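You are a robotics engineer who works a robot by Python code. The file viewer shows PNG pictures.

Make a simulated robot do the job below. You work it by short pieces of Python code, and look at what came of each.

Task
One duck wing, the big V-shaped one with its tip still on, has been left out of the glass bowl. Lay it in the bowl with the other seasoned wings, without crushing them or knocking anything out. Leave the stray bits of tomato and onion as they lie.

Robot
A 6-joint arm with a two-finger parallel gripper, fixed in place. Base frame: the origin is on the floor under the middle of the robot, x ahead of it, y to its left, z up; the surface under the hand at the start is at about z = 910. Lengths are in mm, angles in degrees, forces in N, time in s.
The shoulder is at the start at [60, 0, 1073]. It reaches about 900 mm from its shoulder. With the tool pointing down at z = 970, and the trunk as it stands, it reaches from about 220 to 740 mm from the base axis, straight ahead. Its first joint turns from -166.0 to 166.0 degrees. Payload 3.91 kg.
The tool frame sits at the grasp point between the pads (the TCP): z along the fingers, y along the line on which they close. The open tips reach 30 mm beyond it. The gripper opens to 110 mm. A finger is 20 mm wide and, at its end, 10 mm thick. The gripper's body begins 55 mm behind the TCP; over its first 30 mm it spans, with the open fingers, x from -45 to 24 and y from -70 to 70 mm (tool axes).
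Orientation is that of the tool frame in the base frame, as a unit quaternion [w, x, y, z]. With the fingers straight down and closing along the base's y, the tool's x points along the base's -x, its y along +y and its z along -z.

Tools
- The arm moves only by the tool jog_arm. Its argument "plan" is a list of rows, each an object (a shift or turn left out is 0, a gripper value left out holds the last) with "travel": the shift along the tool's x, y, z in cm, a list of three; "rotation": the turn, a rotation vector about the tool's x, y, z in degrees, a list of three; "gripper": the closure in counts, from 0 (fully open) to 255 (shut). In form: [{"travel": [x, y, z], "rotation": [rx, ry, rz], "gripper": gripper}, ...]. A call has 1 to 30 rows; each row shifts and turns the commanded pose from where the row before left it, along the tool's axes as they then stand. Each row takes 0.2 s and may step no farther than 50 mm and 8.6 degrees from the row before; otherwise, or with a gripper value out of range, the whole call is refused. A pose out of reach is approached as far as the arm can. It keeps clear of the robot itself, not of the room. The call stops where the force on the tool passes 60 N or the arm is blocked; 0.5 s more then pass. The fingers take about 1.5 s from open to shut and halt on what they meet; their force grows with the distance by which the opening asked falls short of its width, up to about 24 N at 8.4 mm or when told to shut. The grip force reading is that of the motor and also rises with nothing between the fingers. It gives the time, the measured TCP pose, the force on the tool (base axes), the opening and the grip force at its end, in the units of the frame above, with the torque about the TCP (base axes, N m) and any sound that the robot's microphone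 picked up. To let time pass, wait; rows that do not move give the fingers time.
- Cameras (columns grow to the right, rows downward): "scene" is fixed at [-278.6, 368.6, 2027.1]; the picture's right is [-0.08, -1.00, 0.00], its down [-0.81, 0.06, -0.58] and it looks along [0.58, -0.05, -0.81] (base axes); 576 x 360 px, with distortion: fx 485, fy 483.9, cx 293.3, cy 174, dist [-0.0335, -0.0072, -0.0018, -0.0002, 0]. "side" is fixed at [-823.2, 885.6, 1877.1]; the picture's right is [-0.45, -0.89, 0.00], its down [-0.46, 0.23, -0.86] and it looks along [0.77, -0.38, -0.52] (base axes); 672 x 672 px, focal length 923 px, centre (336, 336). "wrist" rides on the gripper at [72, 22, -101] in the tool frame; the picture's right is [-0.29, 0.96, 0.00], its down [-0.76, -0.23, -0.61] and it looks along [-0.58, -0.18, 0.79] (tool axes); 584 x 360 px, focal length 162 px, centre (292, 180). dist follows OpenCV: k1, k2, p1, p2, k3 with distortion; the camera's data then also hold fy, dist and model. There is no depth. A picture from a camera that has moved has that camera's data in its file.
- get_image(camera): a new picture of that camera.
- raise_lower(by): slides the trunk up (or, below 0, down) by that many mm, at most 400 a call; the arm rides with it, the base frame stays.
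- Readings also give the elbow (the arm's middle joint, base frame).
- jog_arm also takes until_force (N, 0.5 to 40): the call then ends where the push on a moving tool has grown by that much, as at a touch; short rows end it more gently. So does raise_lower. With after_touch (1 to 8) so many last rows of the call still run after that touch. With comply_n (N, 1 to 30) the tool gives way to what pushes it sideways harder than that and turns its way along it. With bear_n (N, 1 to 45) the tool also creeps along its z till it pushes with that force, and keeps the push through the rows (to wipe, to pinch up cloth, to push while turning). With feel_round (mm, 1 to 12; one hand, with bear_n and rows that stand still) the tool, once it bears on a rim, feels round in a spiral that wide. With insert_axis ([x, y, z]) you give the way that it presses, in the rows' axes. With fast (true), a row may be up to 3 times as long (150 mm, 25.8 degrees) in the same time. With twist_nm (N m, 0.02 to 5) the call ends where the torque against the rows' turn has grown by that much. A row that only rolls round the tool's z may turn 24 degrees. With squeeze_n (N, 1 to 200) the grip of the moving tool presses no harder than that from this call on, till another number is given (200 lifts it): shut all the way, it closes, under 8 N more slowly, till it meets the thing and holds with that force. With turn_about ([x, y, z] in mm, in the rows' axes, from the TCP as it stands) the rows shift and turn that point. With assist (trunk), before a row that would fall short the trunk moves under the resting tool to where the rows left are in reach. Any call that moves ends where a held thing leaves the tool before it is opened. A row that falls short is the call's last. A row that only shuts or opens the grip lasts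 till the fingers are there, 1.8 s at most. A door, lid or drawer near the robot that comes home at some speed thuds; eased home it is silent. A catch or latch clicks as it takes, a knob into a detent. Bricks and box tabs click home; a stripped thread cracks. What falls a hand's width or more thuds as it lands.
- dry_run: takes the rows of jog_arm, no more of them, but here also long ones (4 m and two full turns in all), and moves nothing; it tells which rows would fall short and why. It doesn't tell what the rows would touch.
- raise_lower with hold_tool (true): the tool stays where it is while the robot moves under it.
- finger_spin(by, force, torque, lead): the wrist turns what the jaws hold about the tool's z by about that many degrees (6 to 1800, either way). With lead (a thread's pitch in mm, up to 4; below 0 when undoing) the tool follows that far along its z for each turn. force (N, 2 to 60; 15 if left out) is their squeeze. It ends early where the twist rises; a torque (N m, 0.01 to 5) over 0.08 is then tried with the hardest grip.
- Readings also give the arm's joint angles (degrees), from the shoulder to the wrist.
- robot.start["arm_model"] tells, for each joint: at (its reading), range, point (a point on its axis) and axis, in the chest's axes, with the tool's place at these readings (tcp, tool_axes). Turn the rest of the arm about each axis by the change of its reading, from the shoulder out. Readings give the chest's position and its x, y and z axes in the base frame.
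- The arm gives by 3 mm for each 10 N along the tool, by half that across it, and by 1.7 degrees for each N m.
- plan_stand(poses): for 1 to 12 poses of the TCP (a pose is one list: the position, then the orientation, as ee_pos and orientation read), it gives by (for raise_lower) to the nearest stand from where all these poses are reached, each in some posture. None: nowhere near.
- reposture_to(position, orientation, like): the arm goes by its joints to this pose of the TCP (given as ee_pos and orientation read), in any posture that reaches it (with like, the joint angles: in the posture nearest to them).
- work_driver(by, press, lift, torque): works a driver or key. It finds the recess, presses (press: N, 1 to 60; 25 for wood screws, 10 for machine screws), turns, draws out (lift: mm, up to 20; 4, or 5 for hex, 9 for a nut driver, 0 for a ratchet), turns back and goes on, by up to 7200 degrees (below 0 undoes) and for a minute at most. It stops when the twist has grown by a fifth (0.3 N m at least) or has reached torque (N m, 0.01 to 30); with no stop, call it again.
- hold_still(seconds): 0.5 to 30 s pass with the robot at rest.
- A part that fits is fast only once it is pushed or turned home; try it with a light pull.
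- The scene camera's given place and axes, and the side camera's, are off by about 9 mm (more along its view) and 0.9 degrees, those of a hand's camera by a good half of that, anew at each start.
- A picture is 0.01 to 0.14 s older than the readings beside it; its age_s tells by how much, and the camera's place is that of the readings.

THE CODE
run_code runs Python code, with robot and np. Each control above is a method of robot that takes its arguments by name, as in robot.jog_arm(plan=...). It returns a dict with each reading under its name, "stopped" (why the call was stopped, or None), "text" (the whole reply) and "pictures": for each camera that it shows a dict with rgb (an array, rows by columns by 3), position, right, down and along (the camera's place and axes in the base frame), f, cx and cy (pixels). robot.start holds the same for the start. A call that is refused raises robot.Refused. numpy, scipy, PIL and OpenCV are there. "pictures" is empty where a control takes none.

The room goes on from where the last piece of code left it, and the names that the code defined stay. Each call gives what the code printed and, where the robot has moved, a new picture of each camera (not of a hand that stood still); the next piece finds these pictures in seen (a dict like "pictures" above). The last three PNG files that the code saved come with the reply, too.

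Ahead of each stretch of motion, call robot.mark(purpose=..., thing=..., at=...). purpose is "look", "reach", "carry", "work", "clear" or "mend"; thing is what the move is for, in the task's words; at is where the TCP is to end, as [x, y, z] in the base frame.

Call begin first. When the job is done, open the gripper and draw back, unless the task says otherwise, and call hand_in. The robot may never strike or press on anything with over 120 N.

Request:
begin()

```text
The code runs in /workdir/runs/start0.
time: 0.0
ee_pos: [340.0, 324.5, 1209.7]
orientation: [0.0, 0.0, 1.0, -0.001]
wrist_force: [0.4, -0.4, 0.6]
wrist_torque: [-0.01, 0.01, -0.02]
width: 110.1
grasp_force: 0.1
joint angles: [-49.1, 19.1, 0.0, 67.7, 0.0, 93.2, 49.1]
elbow: [120.1, 69.1, 1428.2]
trunk travel left (down, up): [-513.0, 77.0]
chest position: [0.5, 1.9, 1072.3]
chest axes: [[1.0, 0.0004, -0.0003], [-0.0004, 1.0, -0.0011], [0.0003, 0.0011, 1.0]]
at 0 s; pictures: scene, wrist, side
```

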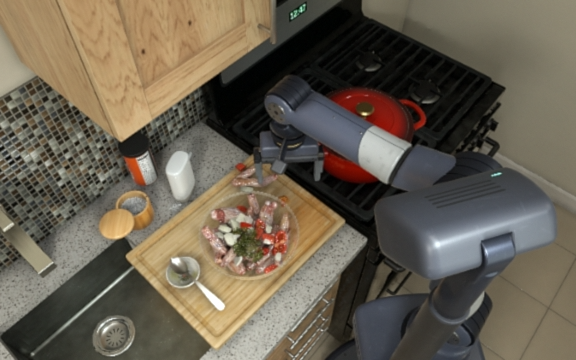

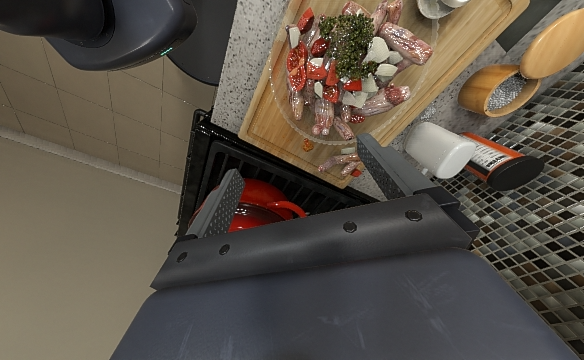

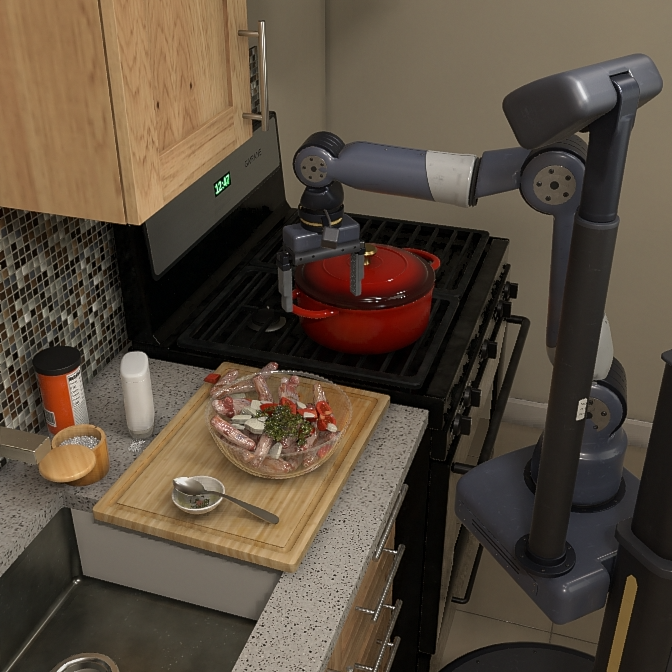

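```python
from PIL import Image
import cv2
print(robot.start.keys())
P=robot.start['pictures']
for k,v in P.items():
    print(k,{a:(b if a!='rgb' else b.shape) for a,b in v.items()})
def crop(p,x0,y0,x1,y1,s,name):
    im=Image.fromarray(p['rgb']).crop((x0,y0,x1,y1)).resize(((x1-x0)*s,(y1-y0)*s),Image.BICUBIC)
    im.save(name)
crop(P['scene'],190,140,320,290,7,'a.png')
crop(P['side'],180,340,380,500,5,'b.png')
crop(P['wrist'],250,0,450,200,5,'c.png')
print(robot.start['arm_model'])
```

```text
dict_keys(['stopped', 'text', 'time', 'ee_pos', 'orientation', 'wrist_force', 'wrist_torque', 'width', 'grasp_force', 'joint angles', 'elbow', 'trunk travel left (down, up)', 'chest position', 'chest axes', 'pictures', 'arm_model'])
scene {'position': array([-278.6,  368.6, 2027.1]), 'right': array([-0.0789, -0.9969,  0.    ]), 'down': array([-0.8091,  0.064 , -0.5842]), 'along': array([ 0.5824, -0.0461, -0.8116]), 'f': 485.0, 'cx': 293.3, 'cy': 174.0, 'fy': 483.9, 'dist': array([-0.0335, -0.0072, -0.0018, -0.0002,  0.    ]), 'model': 'radial', 'age_s': 0.089, 'rgb': (360, 576, 3)}
wrist {'position': array([ 269.2,  346.5, 1310.6]), 'right': array([ 2.898e-01,  9.571e-01, -7.000e-04]), 'down': array([ 0.7589, -0.2294,  0.6095]), 'along': array([ 0.5832, -0.1771, -0.7928]), 'f': 161.6, 'cx': 292.0, 'cy': 180.0, 'age_s': 0.053, 'rgb': (360, 584, 3)}
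side {'position': array([-823.2,  885.6, 1877.1]), 'right': array([-0.4471, -0.8945,  0.    ]), 'down': array([-0.4624,  0.2311, -0.856 ]), 'along': array([ 0.7657, -0.3827, -0.517 ]), 'f': 923.2, 'cx': 336.0, 'cy': 336.0, 'age_s': 0.058, 'rgb': (672, 672, 3)}
{'at': [-49.14, 19.14, 0.0, 67.68, 0.0, 93.17, 49.12], 'range': [[-164.0, 164.0], [-84.0, 118.0], [0.0, 0.0], [2.0, 152.0], [-164.0, 164.0], [-115.0, 115.0], [-172.0, 172.0]], 'point': [[59.7, -1.0, -165.5], [59.7, -1.2, 0.2], [83.1, 25.8, 103.4], [119.2, 67.3, 354.0], [190.5, 149.8, 330.1], [339.7, 322.3, 343.0], [339.8, 322.4, 273.0]], 'axis': [[0.0003, 0.0011, -1.0], [-0.7563, 0.6542, 0.0005], [0.0, 0.0, 0.0], [-0.7563, 0.6542, 0.0005], [0.6532, 0.7551, 0.0564], [-0.7563, 0.6542, 0.0005], [0.0003, 0.0011, -1.0]], 'slides': [False, False, False, False, False, False, False], 'tcp': [339.8, 322.5, 138.0], 'tool_axes': [[-1.0, -0.0004, -0.0003], [-0.0004, 1.0, 0.0011], [0.0003, 0.0011, -1.0]]}
at 0 s; pictures: a.png, b.png, c.png
```

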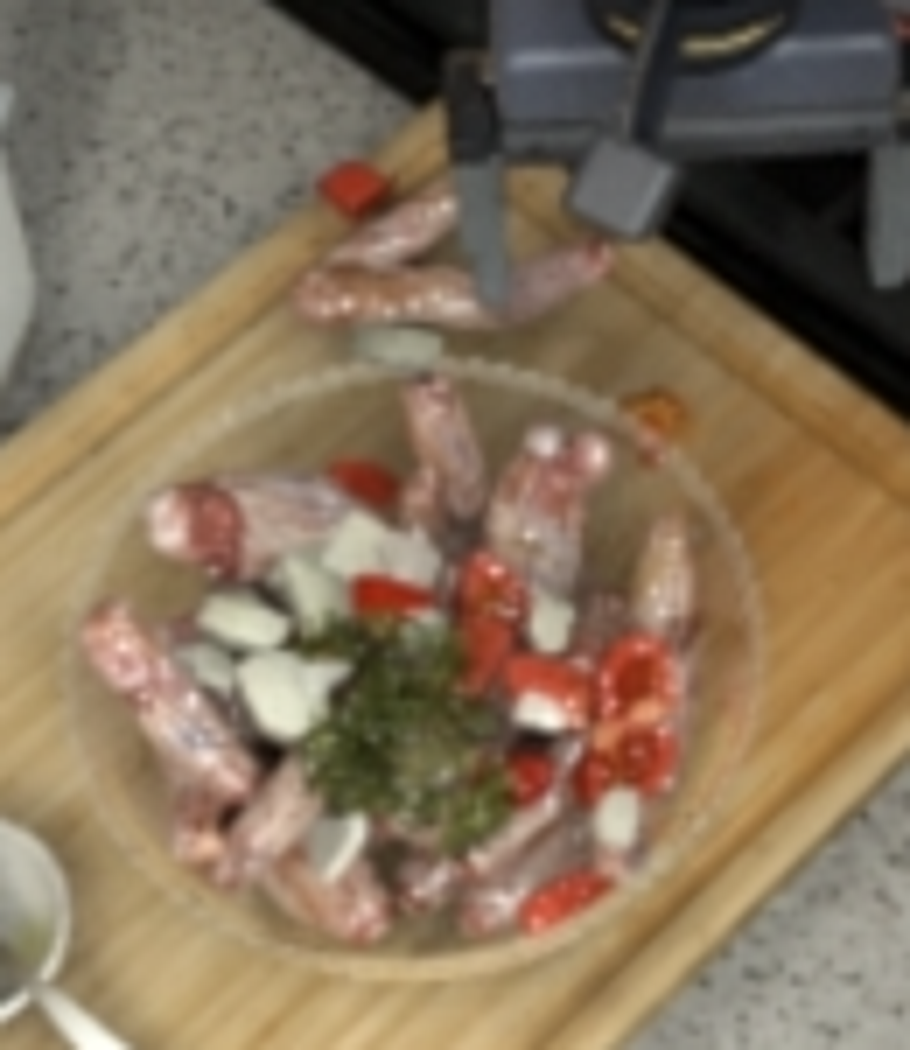

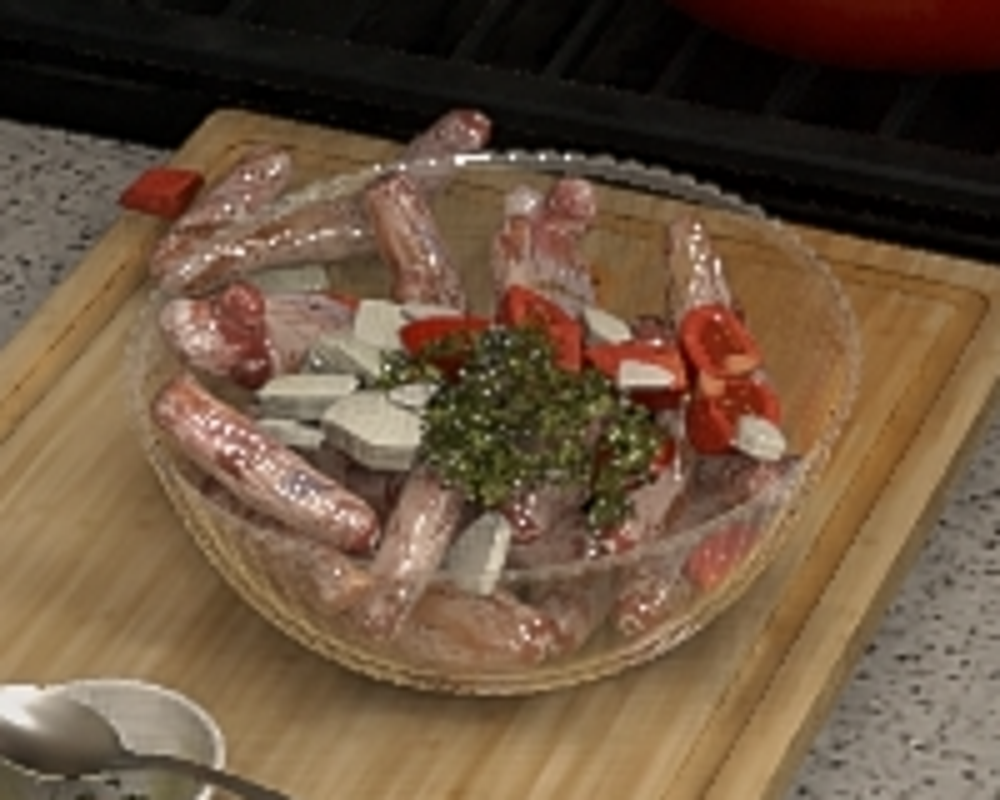

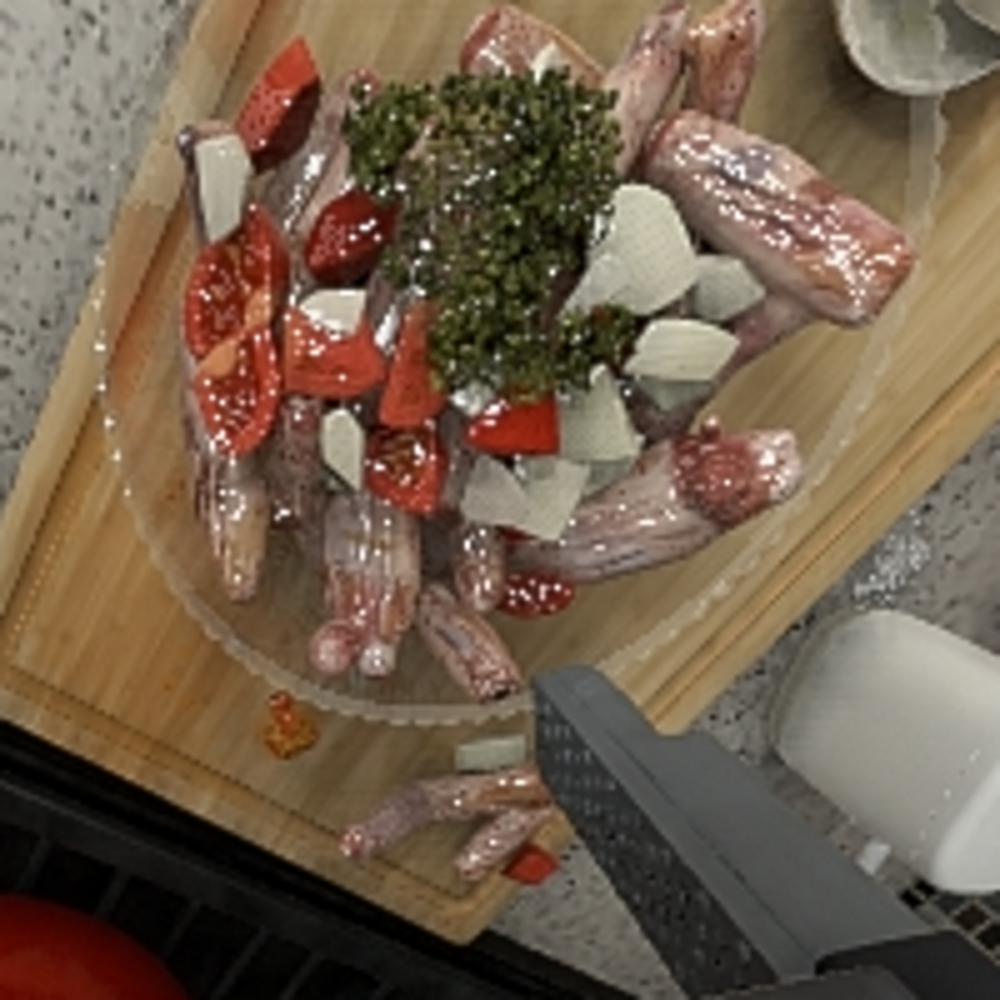

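```python
from scipy.spatial.transform import Rotation as Rot
from scipy.optimize import least_squares
def ray(p,u,v):
    fx=p['f']; fy=p.get('fy',fx)
    if 'dist' in p:
        K=np.array([[fx,0,p['cx']],[0,fy,p['cy']],[0,0,1]])
        x,y=cv2.undistortPoints(np.array([[[u,v]]],float),K,np.array(p['dist']))[0,0]
    else: x,y=(u-p['cx'])/fx,(v-p['cy'])/fy
    d=np.array(p['along'])+x*np.array(p['right'])+y*np.array(p['down'])
    return np.array(p['position'],float),d/np.linalg.norm(d)
def proj(p,X):
    X=np.atleast_2d(np.array(X,float))-p['position']
    z=X@p['along']; x=X@p['right']/z; y=X@p['down']/z
    if 'dist' in p:
        k1,k2,p1,p2,k3=p['dist']; r2=x*x+y*y; k=1+k1*r2+k2*r2*r2+k3*r2**3
        x,y=x*k+2*p1*x*y+p2*(r2+2*x*x), y*k+p1*(r2+2*y*y)+2*p2*x*y
    return np.stack([p['cx']+p['f']*x,p['cy']+p.get('fy',p['f'])*y],1)
def onz(p,u,v,z):
    o,d=ray(p,u,v); return o+d*(z-o[2])/d[2]
def tri(obs):
    A=np.zeros((3,3));b=np.zeros(3)
    for p,u,v in obs:
        o,d=ray(p,u,v);M=np.eye(3)-np.outer(d,d);A+=M;b+=M@o
    X=np.linalg.solve(A,b)
    return X.round(1),[ (proj(p,X)[0]-[u,v]).round(1).tolist() for p,u,v in obs]
S=lambda x,y:(P['scene'],190+x/7-.5,140+y/7-.5)
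D=lambda x,y:(P['side'],180+x/5-.5,340+y/5-.5)
W=lambda x,y:(P['wrist'],250+x/5-.5,y/5-.5)
pts={'tip':[S(600,258),D(470,128),W(350,843)],
'tomato':[S(353,188),D(162,192),W(530,863)],
'onion':[S(398,345),D(290,280),W(490,753)],
'knobW':[S(543,440),D(523,203),W(377,660)],
'knobP':[S(591,452),D(572,200),W(331,650)],
'onion2':[S(617,820),D(760,438),W(222,185)],
'onion3':[S(245,620),D(308,388),W(683,350)],
'wingend':[S(425,385),D(392,185),W(497,685)],
'corner':[D(218,110),W(465,940)],
'drum':[D(280,160),W(468,868)],
'redbit':[S(392,595),D(445,332),W(515,428)],
}
for k,v in pts.items():
    print(k,tri(v), [onz(*o,935)[:2].round().tolist() for o in v])
```

```text
tip (array([500.8, 352.3, 954.8]), [[1.5, -4.3], [-0.1, 0.3], [0.8, -4.6]]) [[501.0, 357.0], [530.0, 340.0], [528.0, 348.0]]
tomato (array([572.5, 450.3, 914. ]), [[1.7, -3.9], [-0.9, -0.1], [0.6, -4.2]]) [[543.0, 454.0], [541.0, 459.0], [570.0, 442.0]]
onion (array([491. , 432.6, 917.6]), [[2.1, -4.2], [-2.0, 0.5], [0.3, -4.6]]) [[466.0, 438.0], [467.0, 437.0], [494.0, 427.0]]
knobW (array([396.1, 377.7, 989. ]), [[1.8, -4.4], [-0.9, 1.9], [0.5, -4.9]]) [[418.0, 384.0], [475.0, 343.0], [429.0, 380.0]]
knobP (array([388. , 361.3, 990. ]), [[1.5, -4.1], [-0.1, 2.0], [0.9, -4.2]]) [[411.0, 366.0], [469.0, 326.0], [418.0, 360.0]]
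onion2 (array([243. , 360.1, 982.3]), [[1.9, -3.9], [0.4, 3.4], [1.9, -5.2]]) [[256.0, 365.0], [308.0, 329.0], [245.0, 357.0]]
onion3 (array([323.5, 486.6, 993.5]), [[1.2, -3.4], [-1.8, 2.0], [-0.2, -4.8]]) [[348.0, 496.0], [403.0, 455.0], [342.0, 513.0]]
wingend (array([415.3, 419.5, 999.1]), [[1.7, -3.9], [-1.8, 1.1], [0.0, -5.0]]) [[446.0, 428.0], [507.0, 381.0], [458.0, 433.0]]
corner (array([645.5, 403.6, 898.7]), [[-1.8, -1.6], [-1.1, -1.0]]) [[584.0, 420.0], [617.0, 401.0]]
drum (array([568.6, 407. , 921.7]), [[-2.3, -1.8], [-1.5, -1.2]]) [[541.0, 412.0], [564.0, 409.0]]
redbit (array([330.4, 434.6, 993.5]), [[1.4, -3.7], [-1.1, 2.5], [0.4, -4.5]]) [[354.0, 442.0], [413.0, 400.0], [349.0, 450.0]]
at 0 s; pictures: none, as the robot has not moved
```

```python
crop(P['scene'],240,120,340,200,10,'a.png')
crop(P['side'],265,210,385,330,8,'b.png')
crop(P['wrist'],170,110,450,260,4,'c.png')
```

```text
at 0 s; pictures: a.png, b.png, c.png
```

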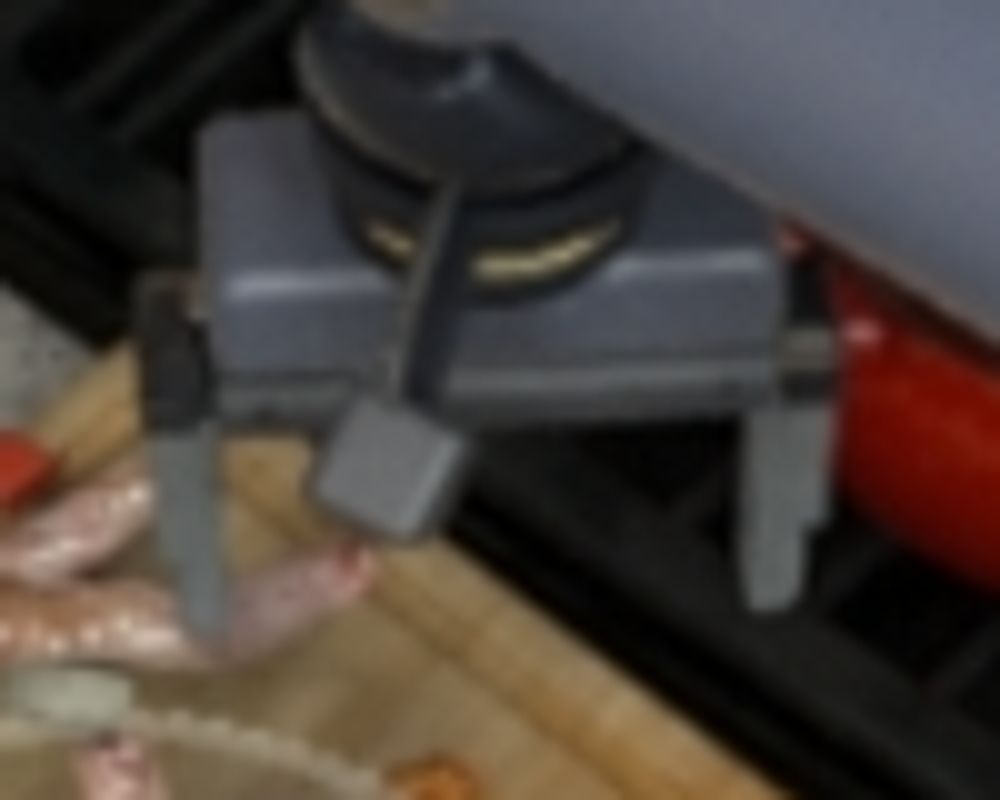

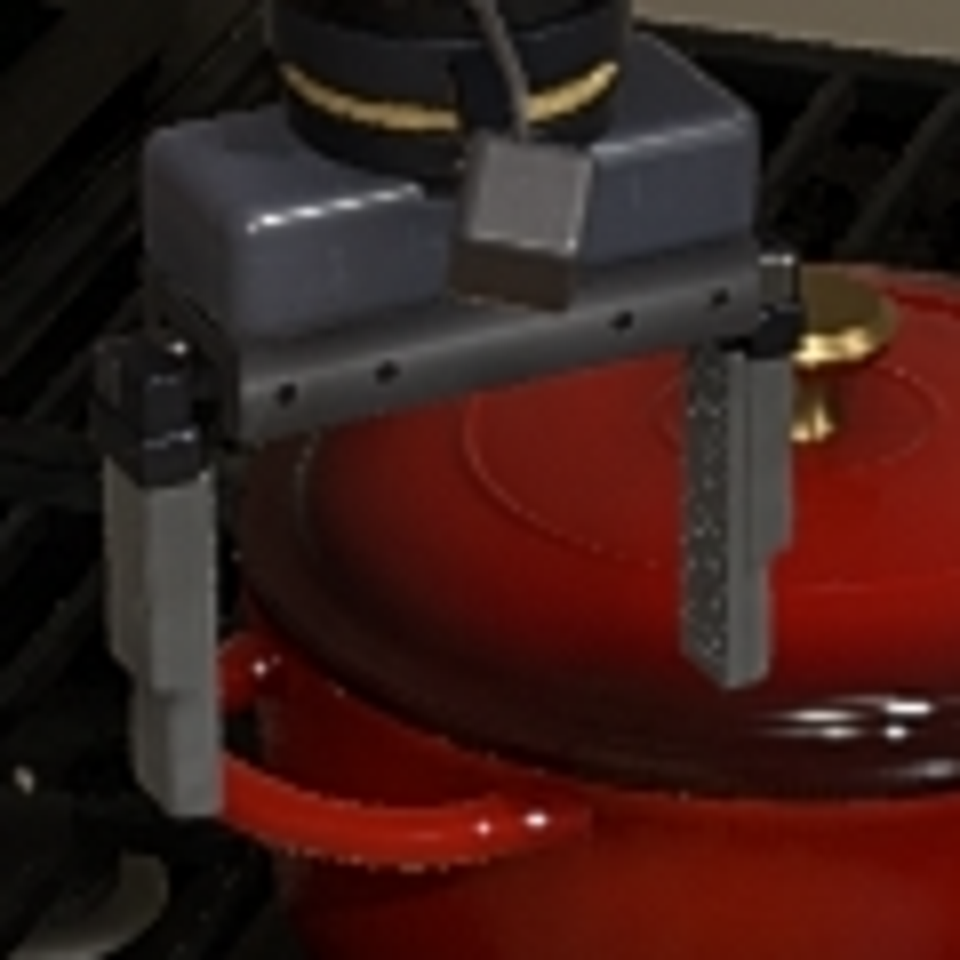

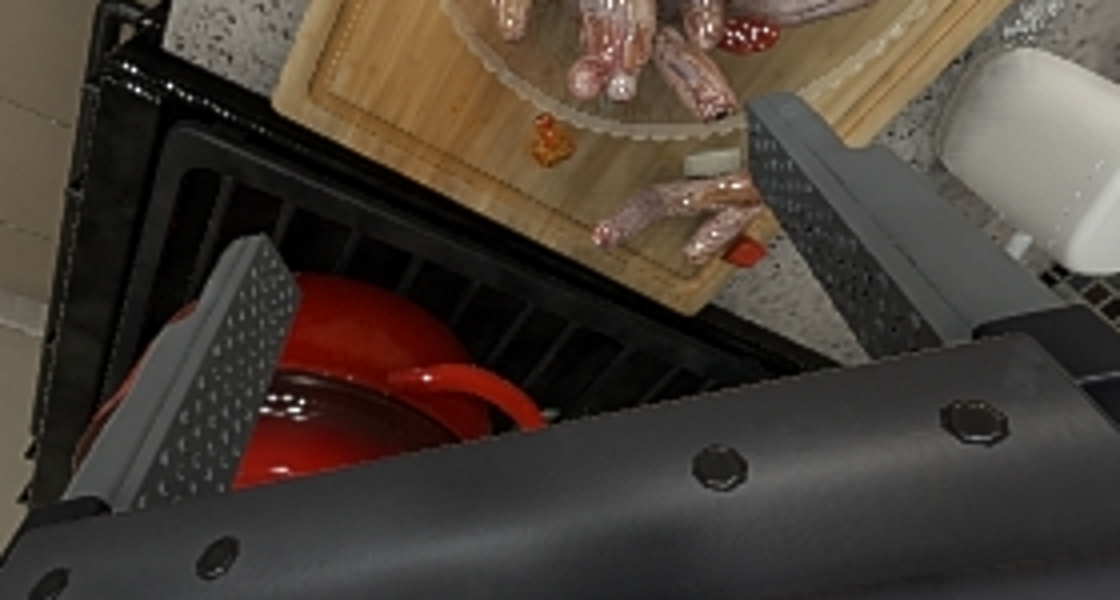

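```python
crop(P['scene'],90,120,380,360,4,'a2.png')
crop(P['side'],20,330,440,600,3,'b2.png')
crop(P['wrist'],200,0,584,220,3,'c2.png')
```

```text
at 0 s; pictures: a2.png, b2.png, c2.png
```

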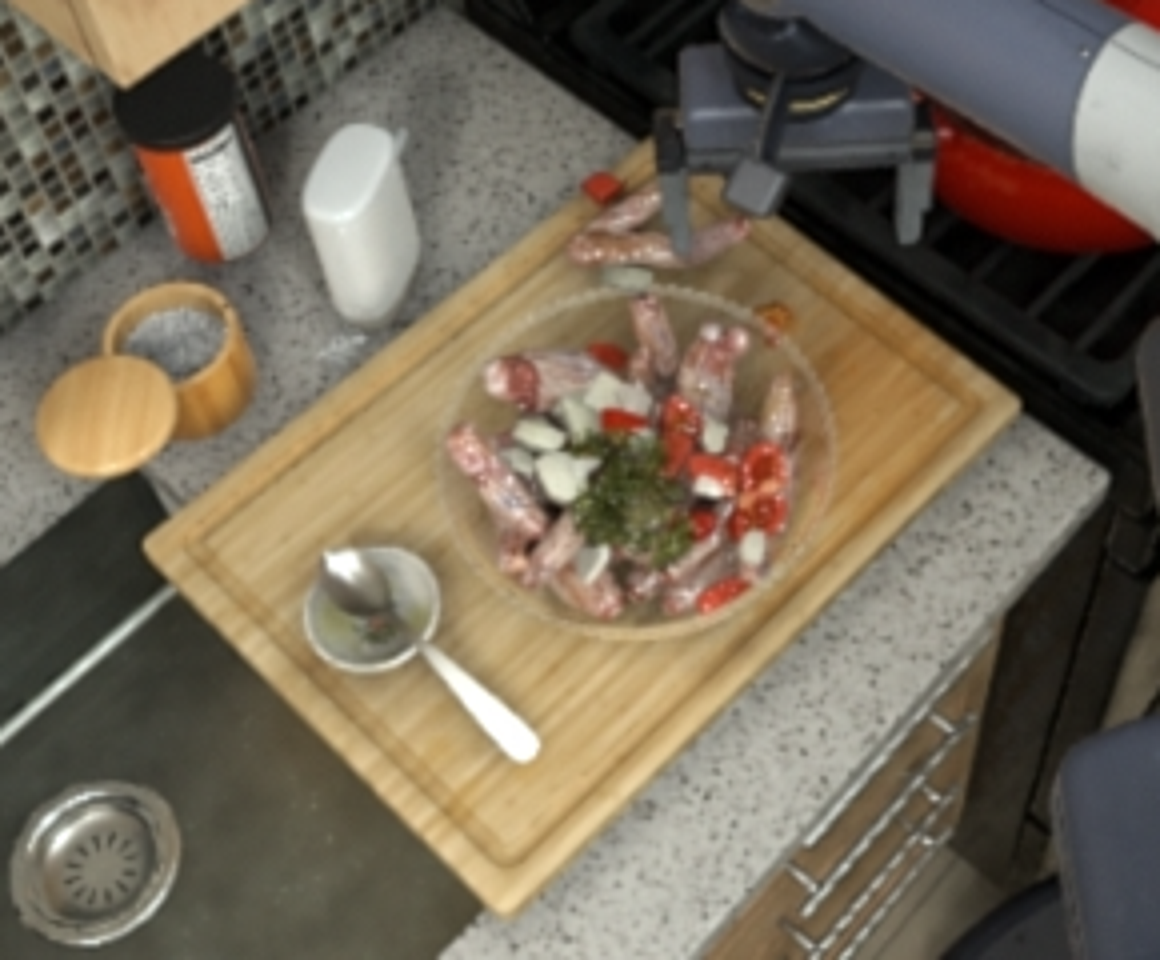

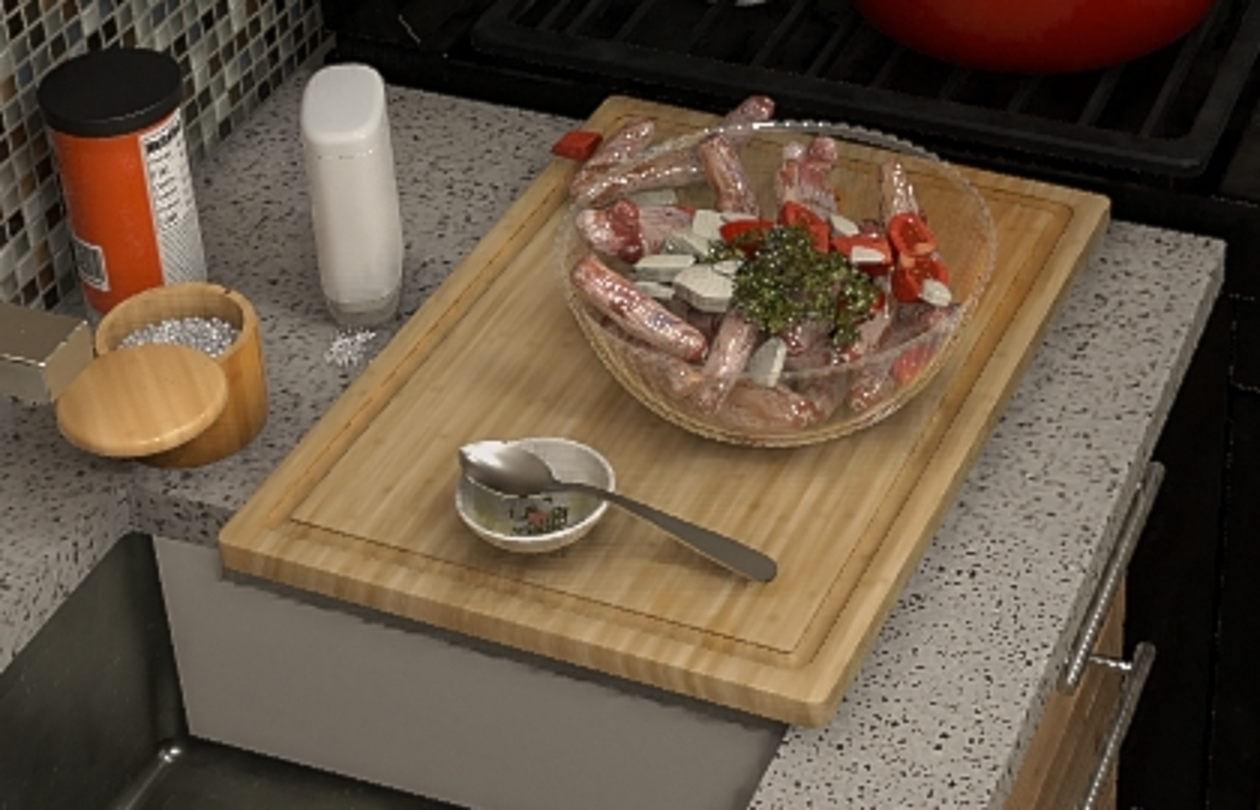

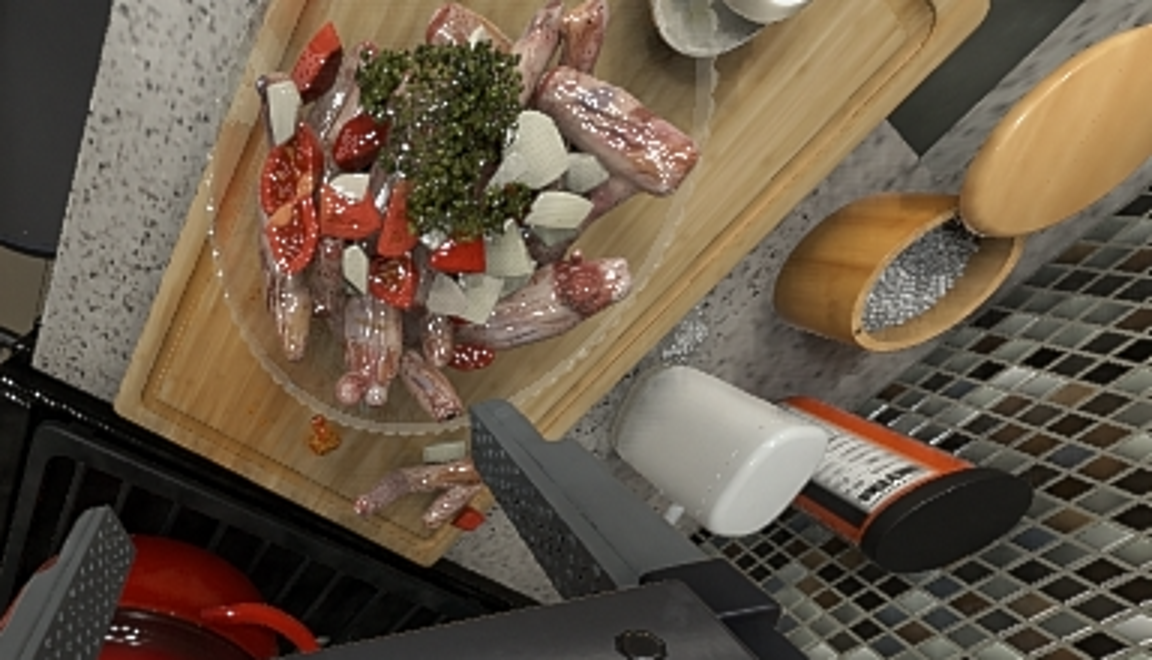

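```python
def mk(cam,x0,y0,s): return lambda x,y:(cam,x0+x/s-.5,y0+y/s-.5)
S=mk('scene',190,140,7);D=mk('side',180,340,5);W=mk('wrist',250,0,5)
S1=mk('scene',240,120,10);D1=mk('side',265,210,8);W1=mk('wrist',170,110,4)
S2=mk('scene',90,120,4);D2=mk('side',20,330,3);W2=mk('wrist',200,0,3)
free={'tip':[S(600,258),D(470,128),W(350,843)],
'tomato':[S(353,188),D(162,192),W(530,863)],
'onion':[S(398,345),D(290,280),W(490,753)],
'knobW':[S(543,440),D(523,203),W(377,660)],
'knobP':[S(591,452),D(572,200),W(331,650)],
'onion2':[S(617,820),D(760,438),W(222,185)],
'onion3':[S(245,620),D(308,388),W(683,350)],
'wingend':[S(425,385),D(392,185),W(497,685)],
'corner':[D(218,110),W(465,940)],
'drum':[D(280,160),W(468,868)],
'redbit':[S(392,595),D(445,332),W(515,428)],
'cornerR':[S2(1020,402),D2(1110,197),W2(115,408)],
'cornerL':[S2(143,543),D2(220,537),W2(990,3)],
'cornerN':[S2(505,910),D2(822,705)],
'counterR':[S2(1110,473),D2(1225,241),W2(33,366)],
'lid':[S2(106,414),D2(141,396)],
'can':[S2(173,95),D2(109,85),W2(955,520)],
'white':[S2(349,170),D2(343,100),W2(775,482)],
'salt':[S2(340,348),D2(350,347),W2(685,340)],
'orange':[S(655,412),W(289,735)],
'onion4':[S(548,622),D(606,325),W(343,448)],
'onion5':[S(538,710),D(645,375),W(335,310)],
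}
zt=1179.7;yc=324.5
known=[([330,yc+55,zt],[D1(222,812),W1(748,100)]),([330,yc+65,zt],[D1(175,815),W1(797,93)]),([350,yc+65,zt],[D1(135,780)]),([350,yc+55,zt],[W1(750,185)]),
([330,yc-55,zt],[D1(727,688),W1(266,235)]),([330,yc-65,zt],[D1(770,680),W1(235,242)]),([350,yc-55,zt],[D1(683,655),W1(301,293)]),
([330,yc+60,zt],[S1(207,640)]),([330,yc-60,zt],[S1(772,610)])]
for X,obs in known:
    print(X,[(c,(proj(P[c],X)[0]-[u,v]).round(1).tolist()) for c,u,v in obs])
def adj(p,d):
    q=dict(p); R=Rot.from_rotvec(np.radians(d[3:]))
    q['position']=p['position']+d[:3]
    for k in('right','down','along'): q[k]=R.apply(np.array(p[k]))
    return q
cams=['scene','side','wrist'];names=list(free)
X0=np.array([tri([(P[c],u,v) for c,u,v in free[n]])[0] for n in names])
def res(x):
    C={c:adj(P[c],x[6*i:6*i+6]) for i,c in enumerate(cams)}
    r=[]
    for i,c in enumerate(cams):
        k=.55 if c=='wrist' else 1
        r+=list(x[6*i:6*i+3]/(6*k))+list(x[6*i+3:6*i+6]/(.55*k))
    Xs=x[18:].reshape(-1,3)
    for n,X in zip(names,Xs):
        for c,u,v in free[n]: r+=list((proj(C[c],X)[0]-[u,v])/0.8)
    for X,obs in known:
        for c,u,v in obs: r+=list((proj(C[c],X)[0]-[u,v])/0.8)
    zs=[Xs[names.index(n)][2] for n in('corner','cornerR','cornerL','cornerN')]
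    r+=list((np.array(zs)-np.mean(zs))/1.5)
    return np.array(r)
sol=least_squares(res,np.r_[np.zeros(18),X0.ravel()],loss='soft_l1')
print(sol.x[:18].reshape(3,6).round(2),np.sqrt(np.mean(sol.fun**2)))
C={c:adj(P[c],sol.x[6*i:6*i+6]) for i,c in enumerate(cams)}
for n in names: print(n,tri([(C[c],u,v) for c,u,v in free[n]]))
```

```text
[330, 379.5, 1179.7] [('side', [3.4, -9.2]), ('wrist', [-4.8, -4.4])]
[330, 389.5, 1179.7] [('side', [3.4, -8.2]), ('wrist', [-4.5, -6.2])]
[350, 389.5, 1179.7] [('side', [3.2, -9.3])]
[350, 379.5, 1179.7] [('wrist', [-3.6, -4.8])]
[330, 269.5, 1179.7] [('side', [2.8, -8.6]), ('wrist', [-3.2, -5.1])]
[330, 259.5, 1179.7] [('side', [2.9, -8.9]), ('wrist', [-4.8, -4.3])]
[350, 269.5, 1179.7] [('side', [2.5, -9.7]), ('wrist', [-2.0, -3.5])]
[330, 384.5, 1179.7] [('scene', [3.4, -7.8])]
[330, 264.5, 1179.7] [('scene', [2.4, -8.4])]
[[10.17  3.31 -3.04 -1.   -0.53  0.31]
 [ 0.65 -2.94  3.65 -0.4  -0.23  0.03]
 [-4.31 -2.68 -2.41  0.14 -0.06  0.02]] 0.4782417570633582
tip (array([496.3, 346.3, 973.8]), [[-0.0, 0.0], [0.4, 0.2], [0.3, 0.2]])
tomato (array([568.8, 442.2, 930.7]), [[0.3, -0.1], [0.1, 0.3], [0.3, 0.0]])
onion (array([486.2, 424.5, 937.4]), [[0.5, -0.2], [-0.7, -0.2], [0.0, -0.4]])
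knobW (array([ 391.2,  371.3, 1010.8]), [[0.1, -0.2], [0.0, 0.2], [0.1, -0.2]])
knobP (array([ 383. ,  355.5, 1012.4]), [[-0.2, 0.1], [0.6, 0.1], [0.3, 0.4]])
onion2 (array([ 244.8,  353.3, 1002.4]), [[0.0, -0.4], [0.1, 0.3], [-0.0, -0.4]])
onion3 (array([ 322.7,  476.5, 1011.5]), [[-0.1, 0.1], [0.1, -0.0], [0.0, 0.2]])
wingend (array([ 410.7,  411.8, 1018.9]), [[0.3, 0.2], [-0.4, -0.1], [0.1, -0.0]])
corner (array([620.3, 400.8, 926.3]), [[0.2, 0.2], [0.1, 0.1]])
drum (array([547.1, 403.7, 947.8]), [[-0.5, -0.3], [-0.3, -0.2]])
redbit (array([ 328.5,  425.9, 1013.7]), [[-0.0, -0.0], [0.3, 0.2], [0.3, 0.2]])
cornerR (array([375. , 171.8, 929.3]), [[-0.3, 0.2], [-0.3, 0.3], [-0.5, 0.4]])
cornerL (array([308.3, 729.9, 928.7]), [[0.4, -0.1], [-0.1, 0.4], [0.8, -0.2]])
cornerN (array([ 67.1, 501.9, 926.4]), [[0.1, 0.1], [-0.2, -0.0]])
counterR (array([329.8, 116.2, 908.1]), [[-0.2, 0.2], [-0.1, 0.2], [-0.3, 0.3]])
lid (array([371.6, 748. , 981.5]), [[-0.1, -0.1], [0.1, 0.1]])
can (array([ 566.8,  712.8, 1051.6]), [[-0.1, 0.6], [-0.0, -0.1], [-0.2, 0.7]])
white (array([ 504.2,  596.7, 1045.3]), [[-0.4, 0.2], [0.2, -0.3], [-0.6, 0.1]])
salt (array([459.6, 621.3, 909.4]), [[0.5, -0.4], [-0.4, 0.3], [0.3, -0.4]])
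orange (array([447.5, 328.7, 938.9]), [[-0.2, -0.0], [-0.2, 0.0]])
onion4 (array([ 319.2,  373. , 1006. ]), [[-0.0, -0.1], [0.1, 0.1], [0.1, -0.0]])
onion5 (array([ 281.9,  377.2, 1011.4]), [[0.3, 0.0], [-0.4, 0.0], [0.0, -0.2]])
at 0 s; pictures: none, as the robot has not moved
```

```python
rim=[W(100,300),W(112,450),W(160,560),W(240,660),W(340,707),W(440,714),W(640,650),W(760,560),W(880,380),W(925,220),
S(440,362),S(300,380),S(170,460),S(80,600),S(70,720),S(760,640),S(720,520),S(600,405),
D(480,160),D(650,172),D(790,240),D(852,350),D(800,480),D(650,560),D(500,577),D(300,545),D(135,390),D(160,290),D(330,183)]
def rr(x):
    return [np.linalg.norm(onz(C[c],u,v,x[2])[:2]-x[:2])-x[3] for c,u,v in rim]
s=least_squares(rr,[310,420,1010,115],loss='soft_l1');print(s.x,np.round(s.fun,1)); bowl=s.x
for n,o in {'elbow':[S(315,295),D(170,270)],'wristj':[S(495,305),W(420,803),D(385,205)],'mid':[S(400,297),W(495,790),D(285,240)],'drummid':[S(395,232),D(225,208),W(510,830)]}.items():
    print(n,tri([(C[c],u,v) for c,u,v in o]))
def ortho(p,x0,x1,y0,y1,z,s=5,grid=20):
    # image: up=+x, left=+y
    xs=np.arange(x1,x0,-1/s);ys=np.arange(y1,y0,-1/s)
    Y,X=np.meshgrid(ys,xs)
    uv=proj(p,np.c_[X.ravel(),Y.ravel(),np.full(X.size,z)]).astype(np.float32)
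    im=cv2.remap(p['rgb'],uv[:,0].reshape(X.shape),uv[:,1].reshape(X.shape),cv2.INTER_CUBIC)
    im=np.ascontiguousarray(im)
    for x in range(int(np.ceil(x0/grid))*grid,x1,grid):
        cv2.putText(im,str(x),(0,int((x1-x)*s)),0,.45,(0,255,255),1)
        for y in range(int(np.ceil(y0/grid))*grid,y1,grid):
            cv2.drawMarker(im,(int((y1-y)*s),int((x1-x)*s)),(0,255,255),0,6,1)
    for y in range(int(np.ceil(y0/grid))*grid,y1,grid):
        cv2.putText(im,str(y),(int((y1-y)*s)-14,12),0,.45,(0,255,255),1)
    return im
for c,n in zip(cams,'abc'): Image.fromarray(ortho(C[c],430,620,310,510,940)).save(n+'.png')
```

```text
[ 305.23170203  418.7747387  1018.13806588  116.57318535] [-0.7  0.9 -0.   2.   0.6 -1.5 -0.4  3.2  2.9  0.4  0.2  1.2 -0.7 -0.9
 -0.2  0.7 -0.9 -0.4 -1.9  0.3 -1.1 -1.6  2.2  3.  -0.4 -2.5 -1.3  0.7
  0.3]
elbow (array([514.5, 458.4, 934. ]), [[-0.1, -0.1], [0.2, 0.1]])
wristj (array([492.1, 385. , 954.8]), [[0.9, -0.6], [0.1, -1.1], [-1.0, -0.2]])
mid (array([501.6, 422.1, 946.4]), [[0.8, 0.1], [-0.4, -0.7], [-1.8, -0.9]])
drummid (array([537.3, 428.3, 939.4]), [[-0.8, 0.5], [0.2, -0.3], [-0.6, 0.5]])
at 0 s; pictures: a.png, b.png, c.png
```

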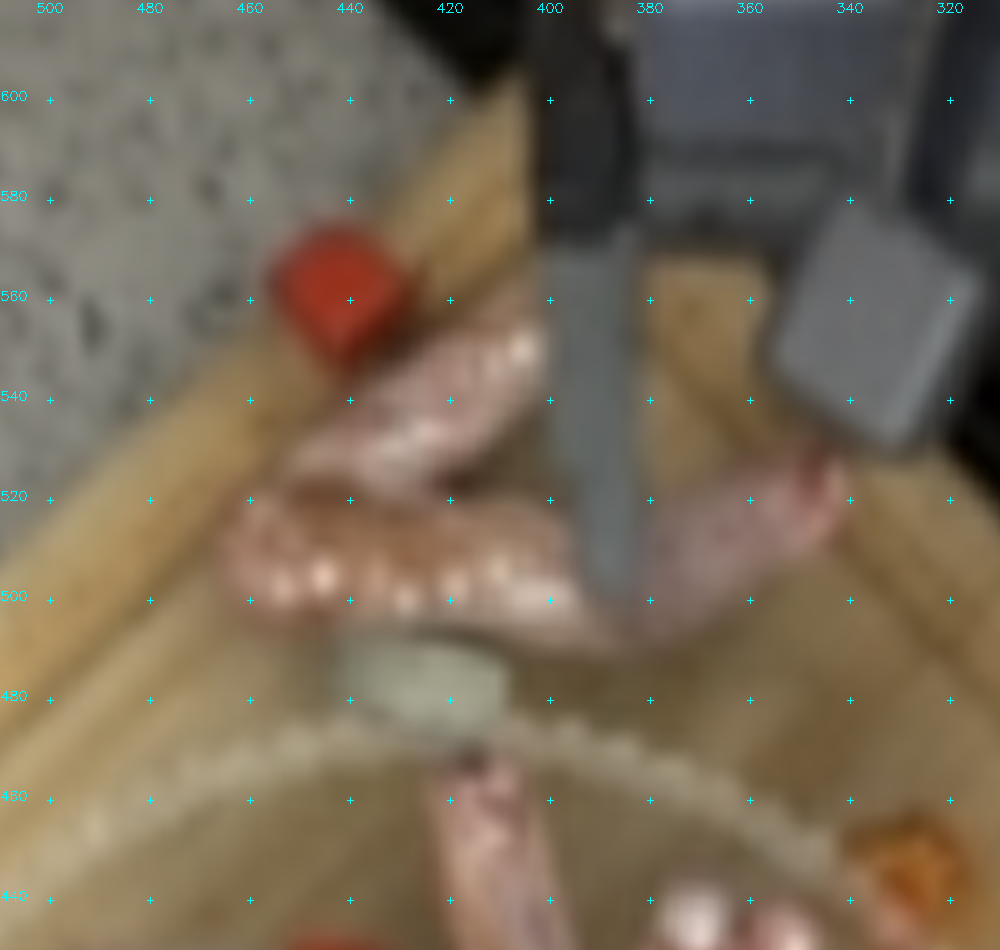

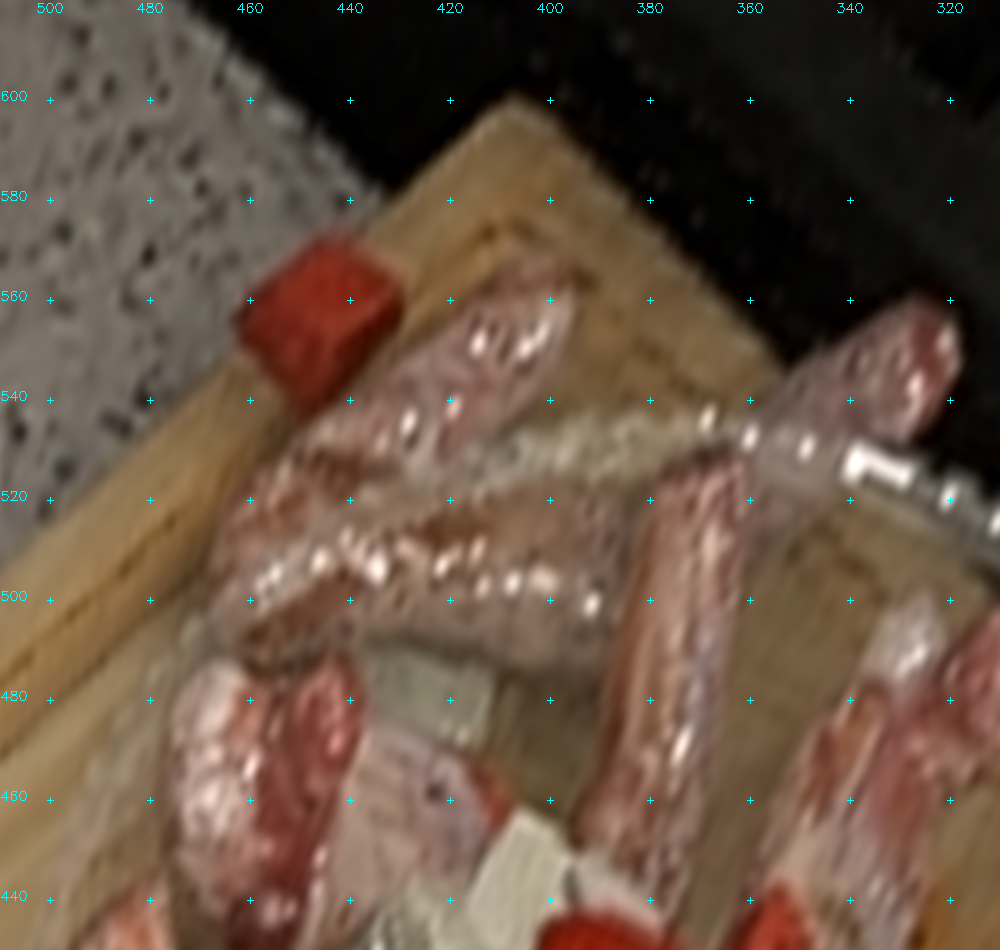

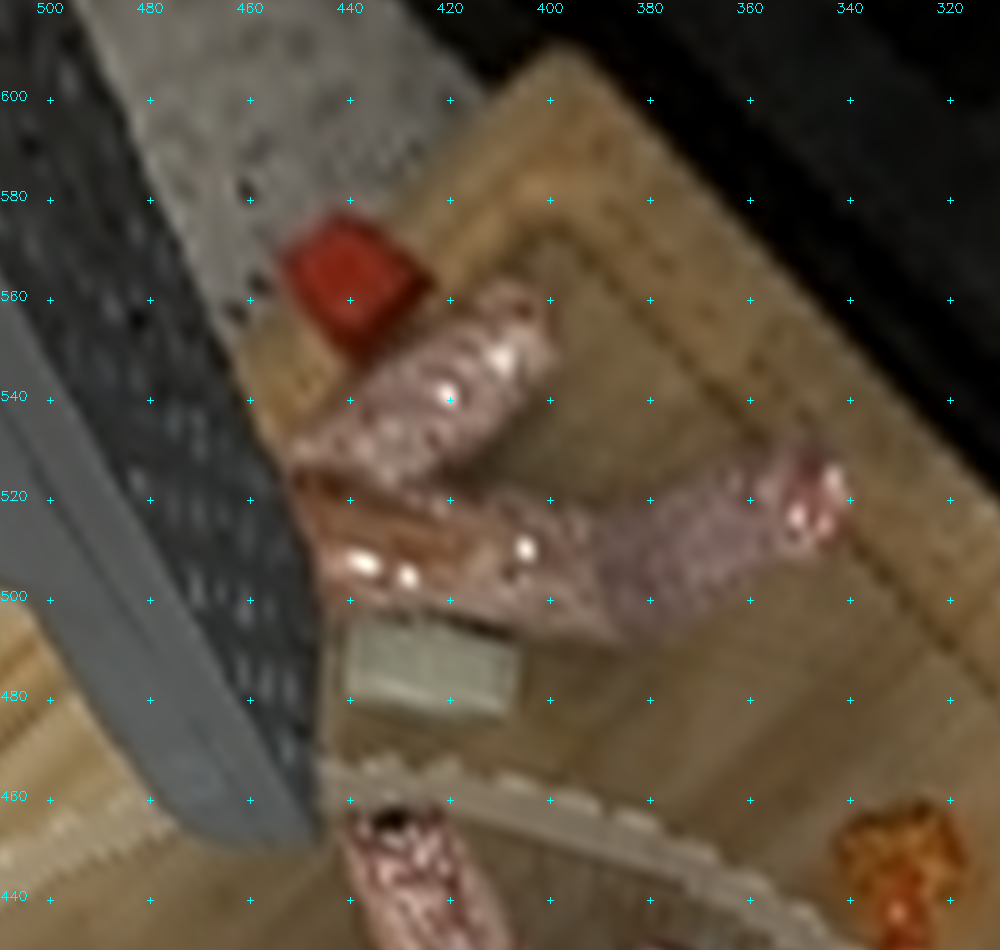

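```python
print('cab corner',tri([(C['scene'],120,141),(C['side'],136,224)]))
print('cab far',tri([(C['scene'],271,39),(C['side'],252,135)]))
print('handle bottom',tri([(C['scene'],273,42),(C['side'],265,130)]))
def Rof(r): 
    w,x,y,z=r['orientation']; return Rot.from_quat([x,y,z,w])
def Rdown(yaw):  # tool x along base direction yaw
    c,s=np.cos(np.radians(yaw)),np.sin(np.radians(yaw))
    return Rot.from_matrix(np.array([[c,s,0],[s,-c,0],[0,0,-1]]).T)
def rows_from(p0,R0,poses):
    rows=[];p=np.array(p0,float);R=R0
    for q,Q,g in poses:
        row={'travel':(R.inv().apply(np.array(q)-p)/10).tolist(),'rotation':np.degrees((R.inv()*Q).as_rotvec()).tolist()}
        if g is not None: row['gripper']=int(round(g))
        rows.append(row);p=np.array(q,float);R=Q
    return rows
def ease(n,a=.25):
    t=(np.arange(n)+.5)/n; v=np.minimum(1,np.minimum(t,1-t)/a); return np.cumsum(v)/v.sum()
def bez(pts,t):
    pts=[np.array(p,float) for p in pts]
    while len(pts)>1: pts=[a+(b-a)*t for a,b in zip(pts,pts[1:])]
    return pts[0]
def path(p0,R0,ctrl,R1,n,g0=None,g1=None):
    rv=(R0.inv()*R1).as_rotvec()
    return [(bez([p0]+ctrl,t),R0*Rot.from_rotvec(rv*t),None if g1 is None else g0+(g1-g0)*t) for t in ease(n)]
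cnt=lambda w:255*(1-w/110)
r=robot.start
p0=np.array(r['ee_pos']);R0=Rof(r)
pre=[497,395,1030]
poses=path(p0,R0,[[440,370,1190],[497,395,1130],pre],Rdown(77),17,0,cnt(46))
rows=rows_from(p0,R0,poses)
print(max(np.linalg.norm(x['rotation']) for x in rows),max(np.linalg.norm(x['travel']) for x in rows))
print(robot.dry_run(plan=rows+[{'travel':[0,0,7]}])['text'])
for c,n in zip(cams,'abc'): Image.fromarray(ortho(C[c],175,435,290,550,1008,s=4)).save(n+'.png')
```

```text
cab corner (array([ 285.8,  617.8, 1388.7]), [[-0.4, -0.4], [0.6, 0.5]])
cab far (array([ 543.4,  348.9, 1390.9]), [[-0.9, -1.0], [1.3, 1.0]])
handle bottom (array([ 503.5,  344.4, 1412.1]), [[0.0, 0.0], [-0.1, 0.0]])
8.069127994361073 2.3017183167058386
every row is in reach
at 0 s; pictures: scene, wrist, side, a.png, b.png, c.png
```

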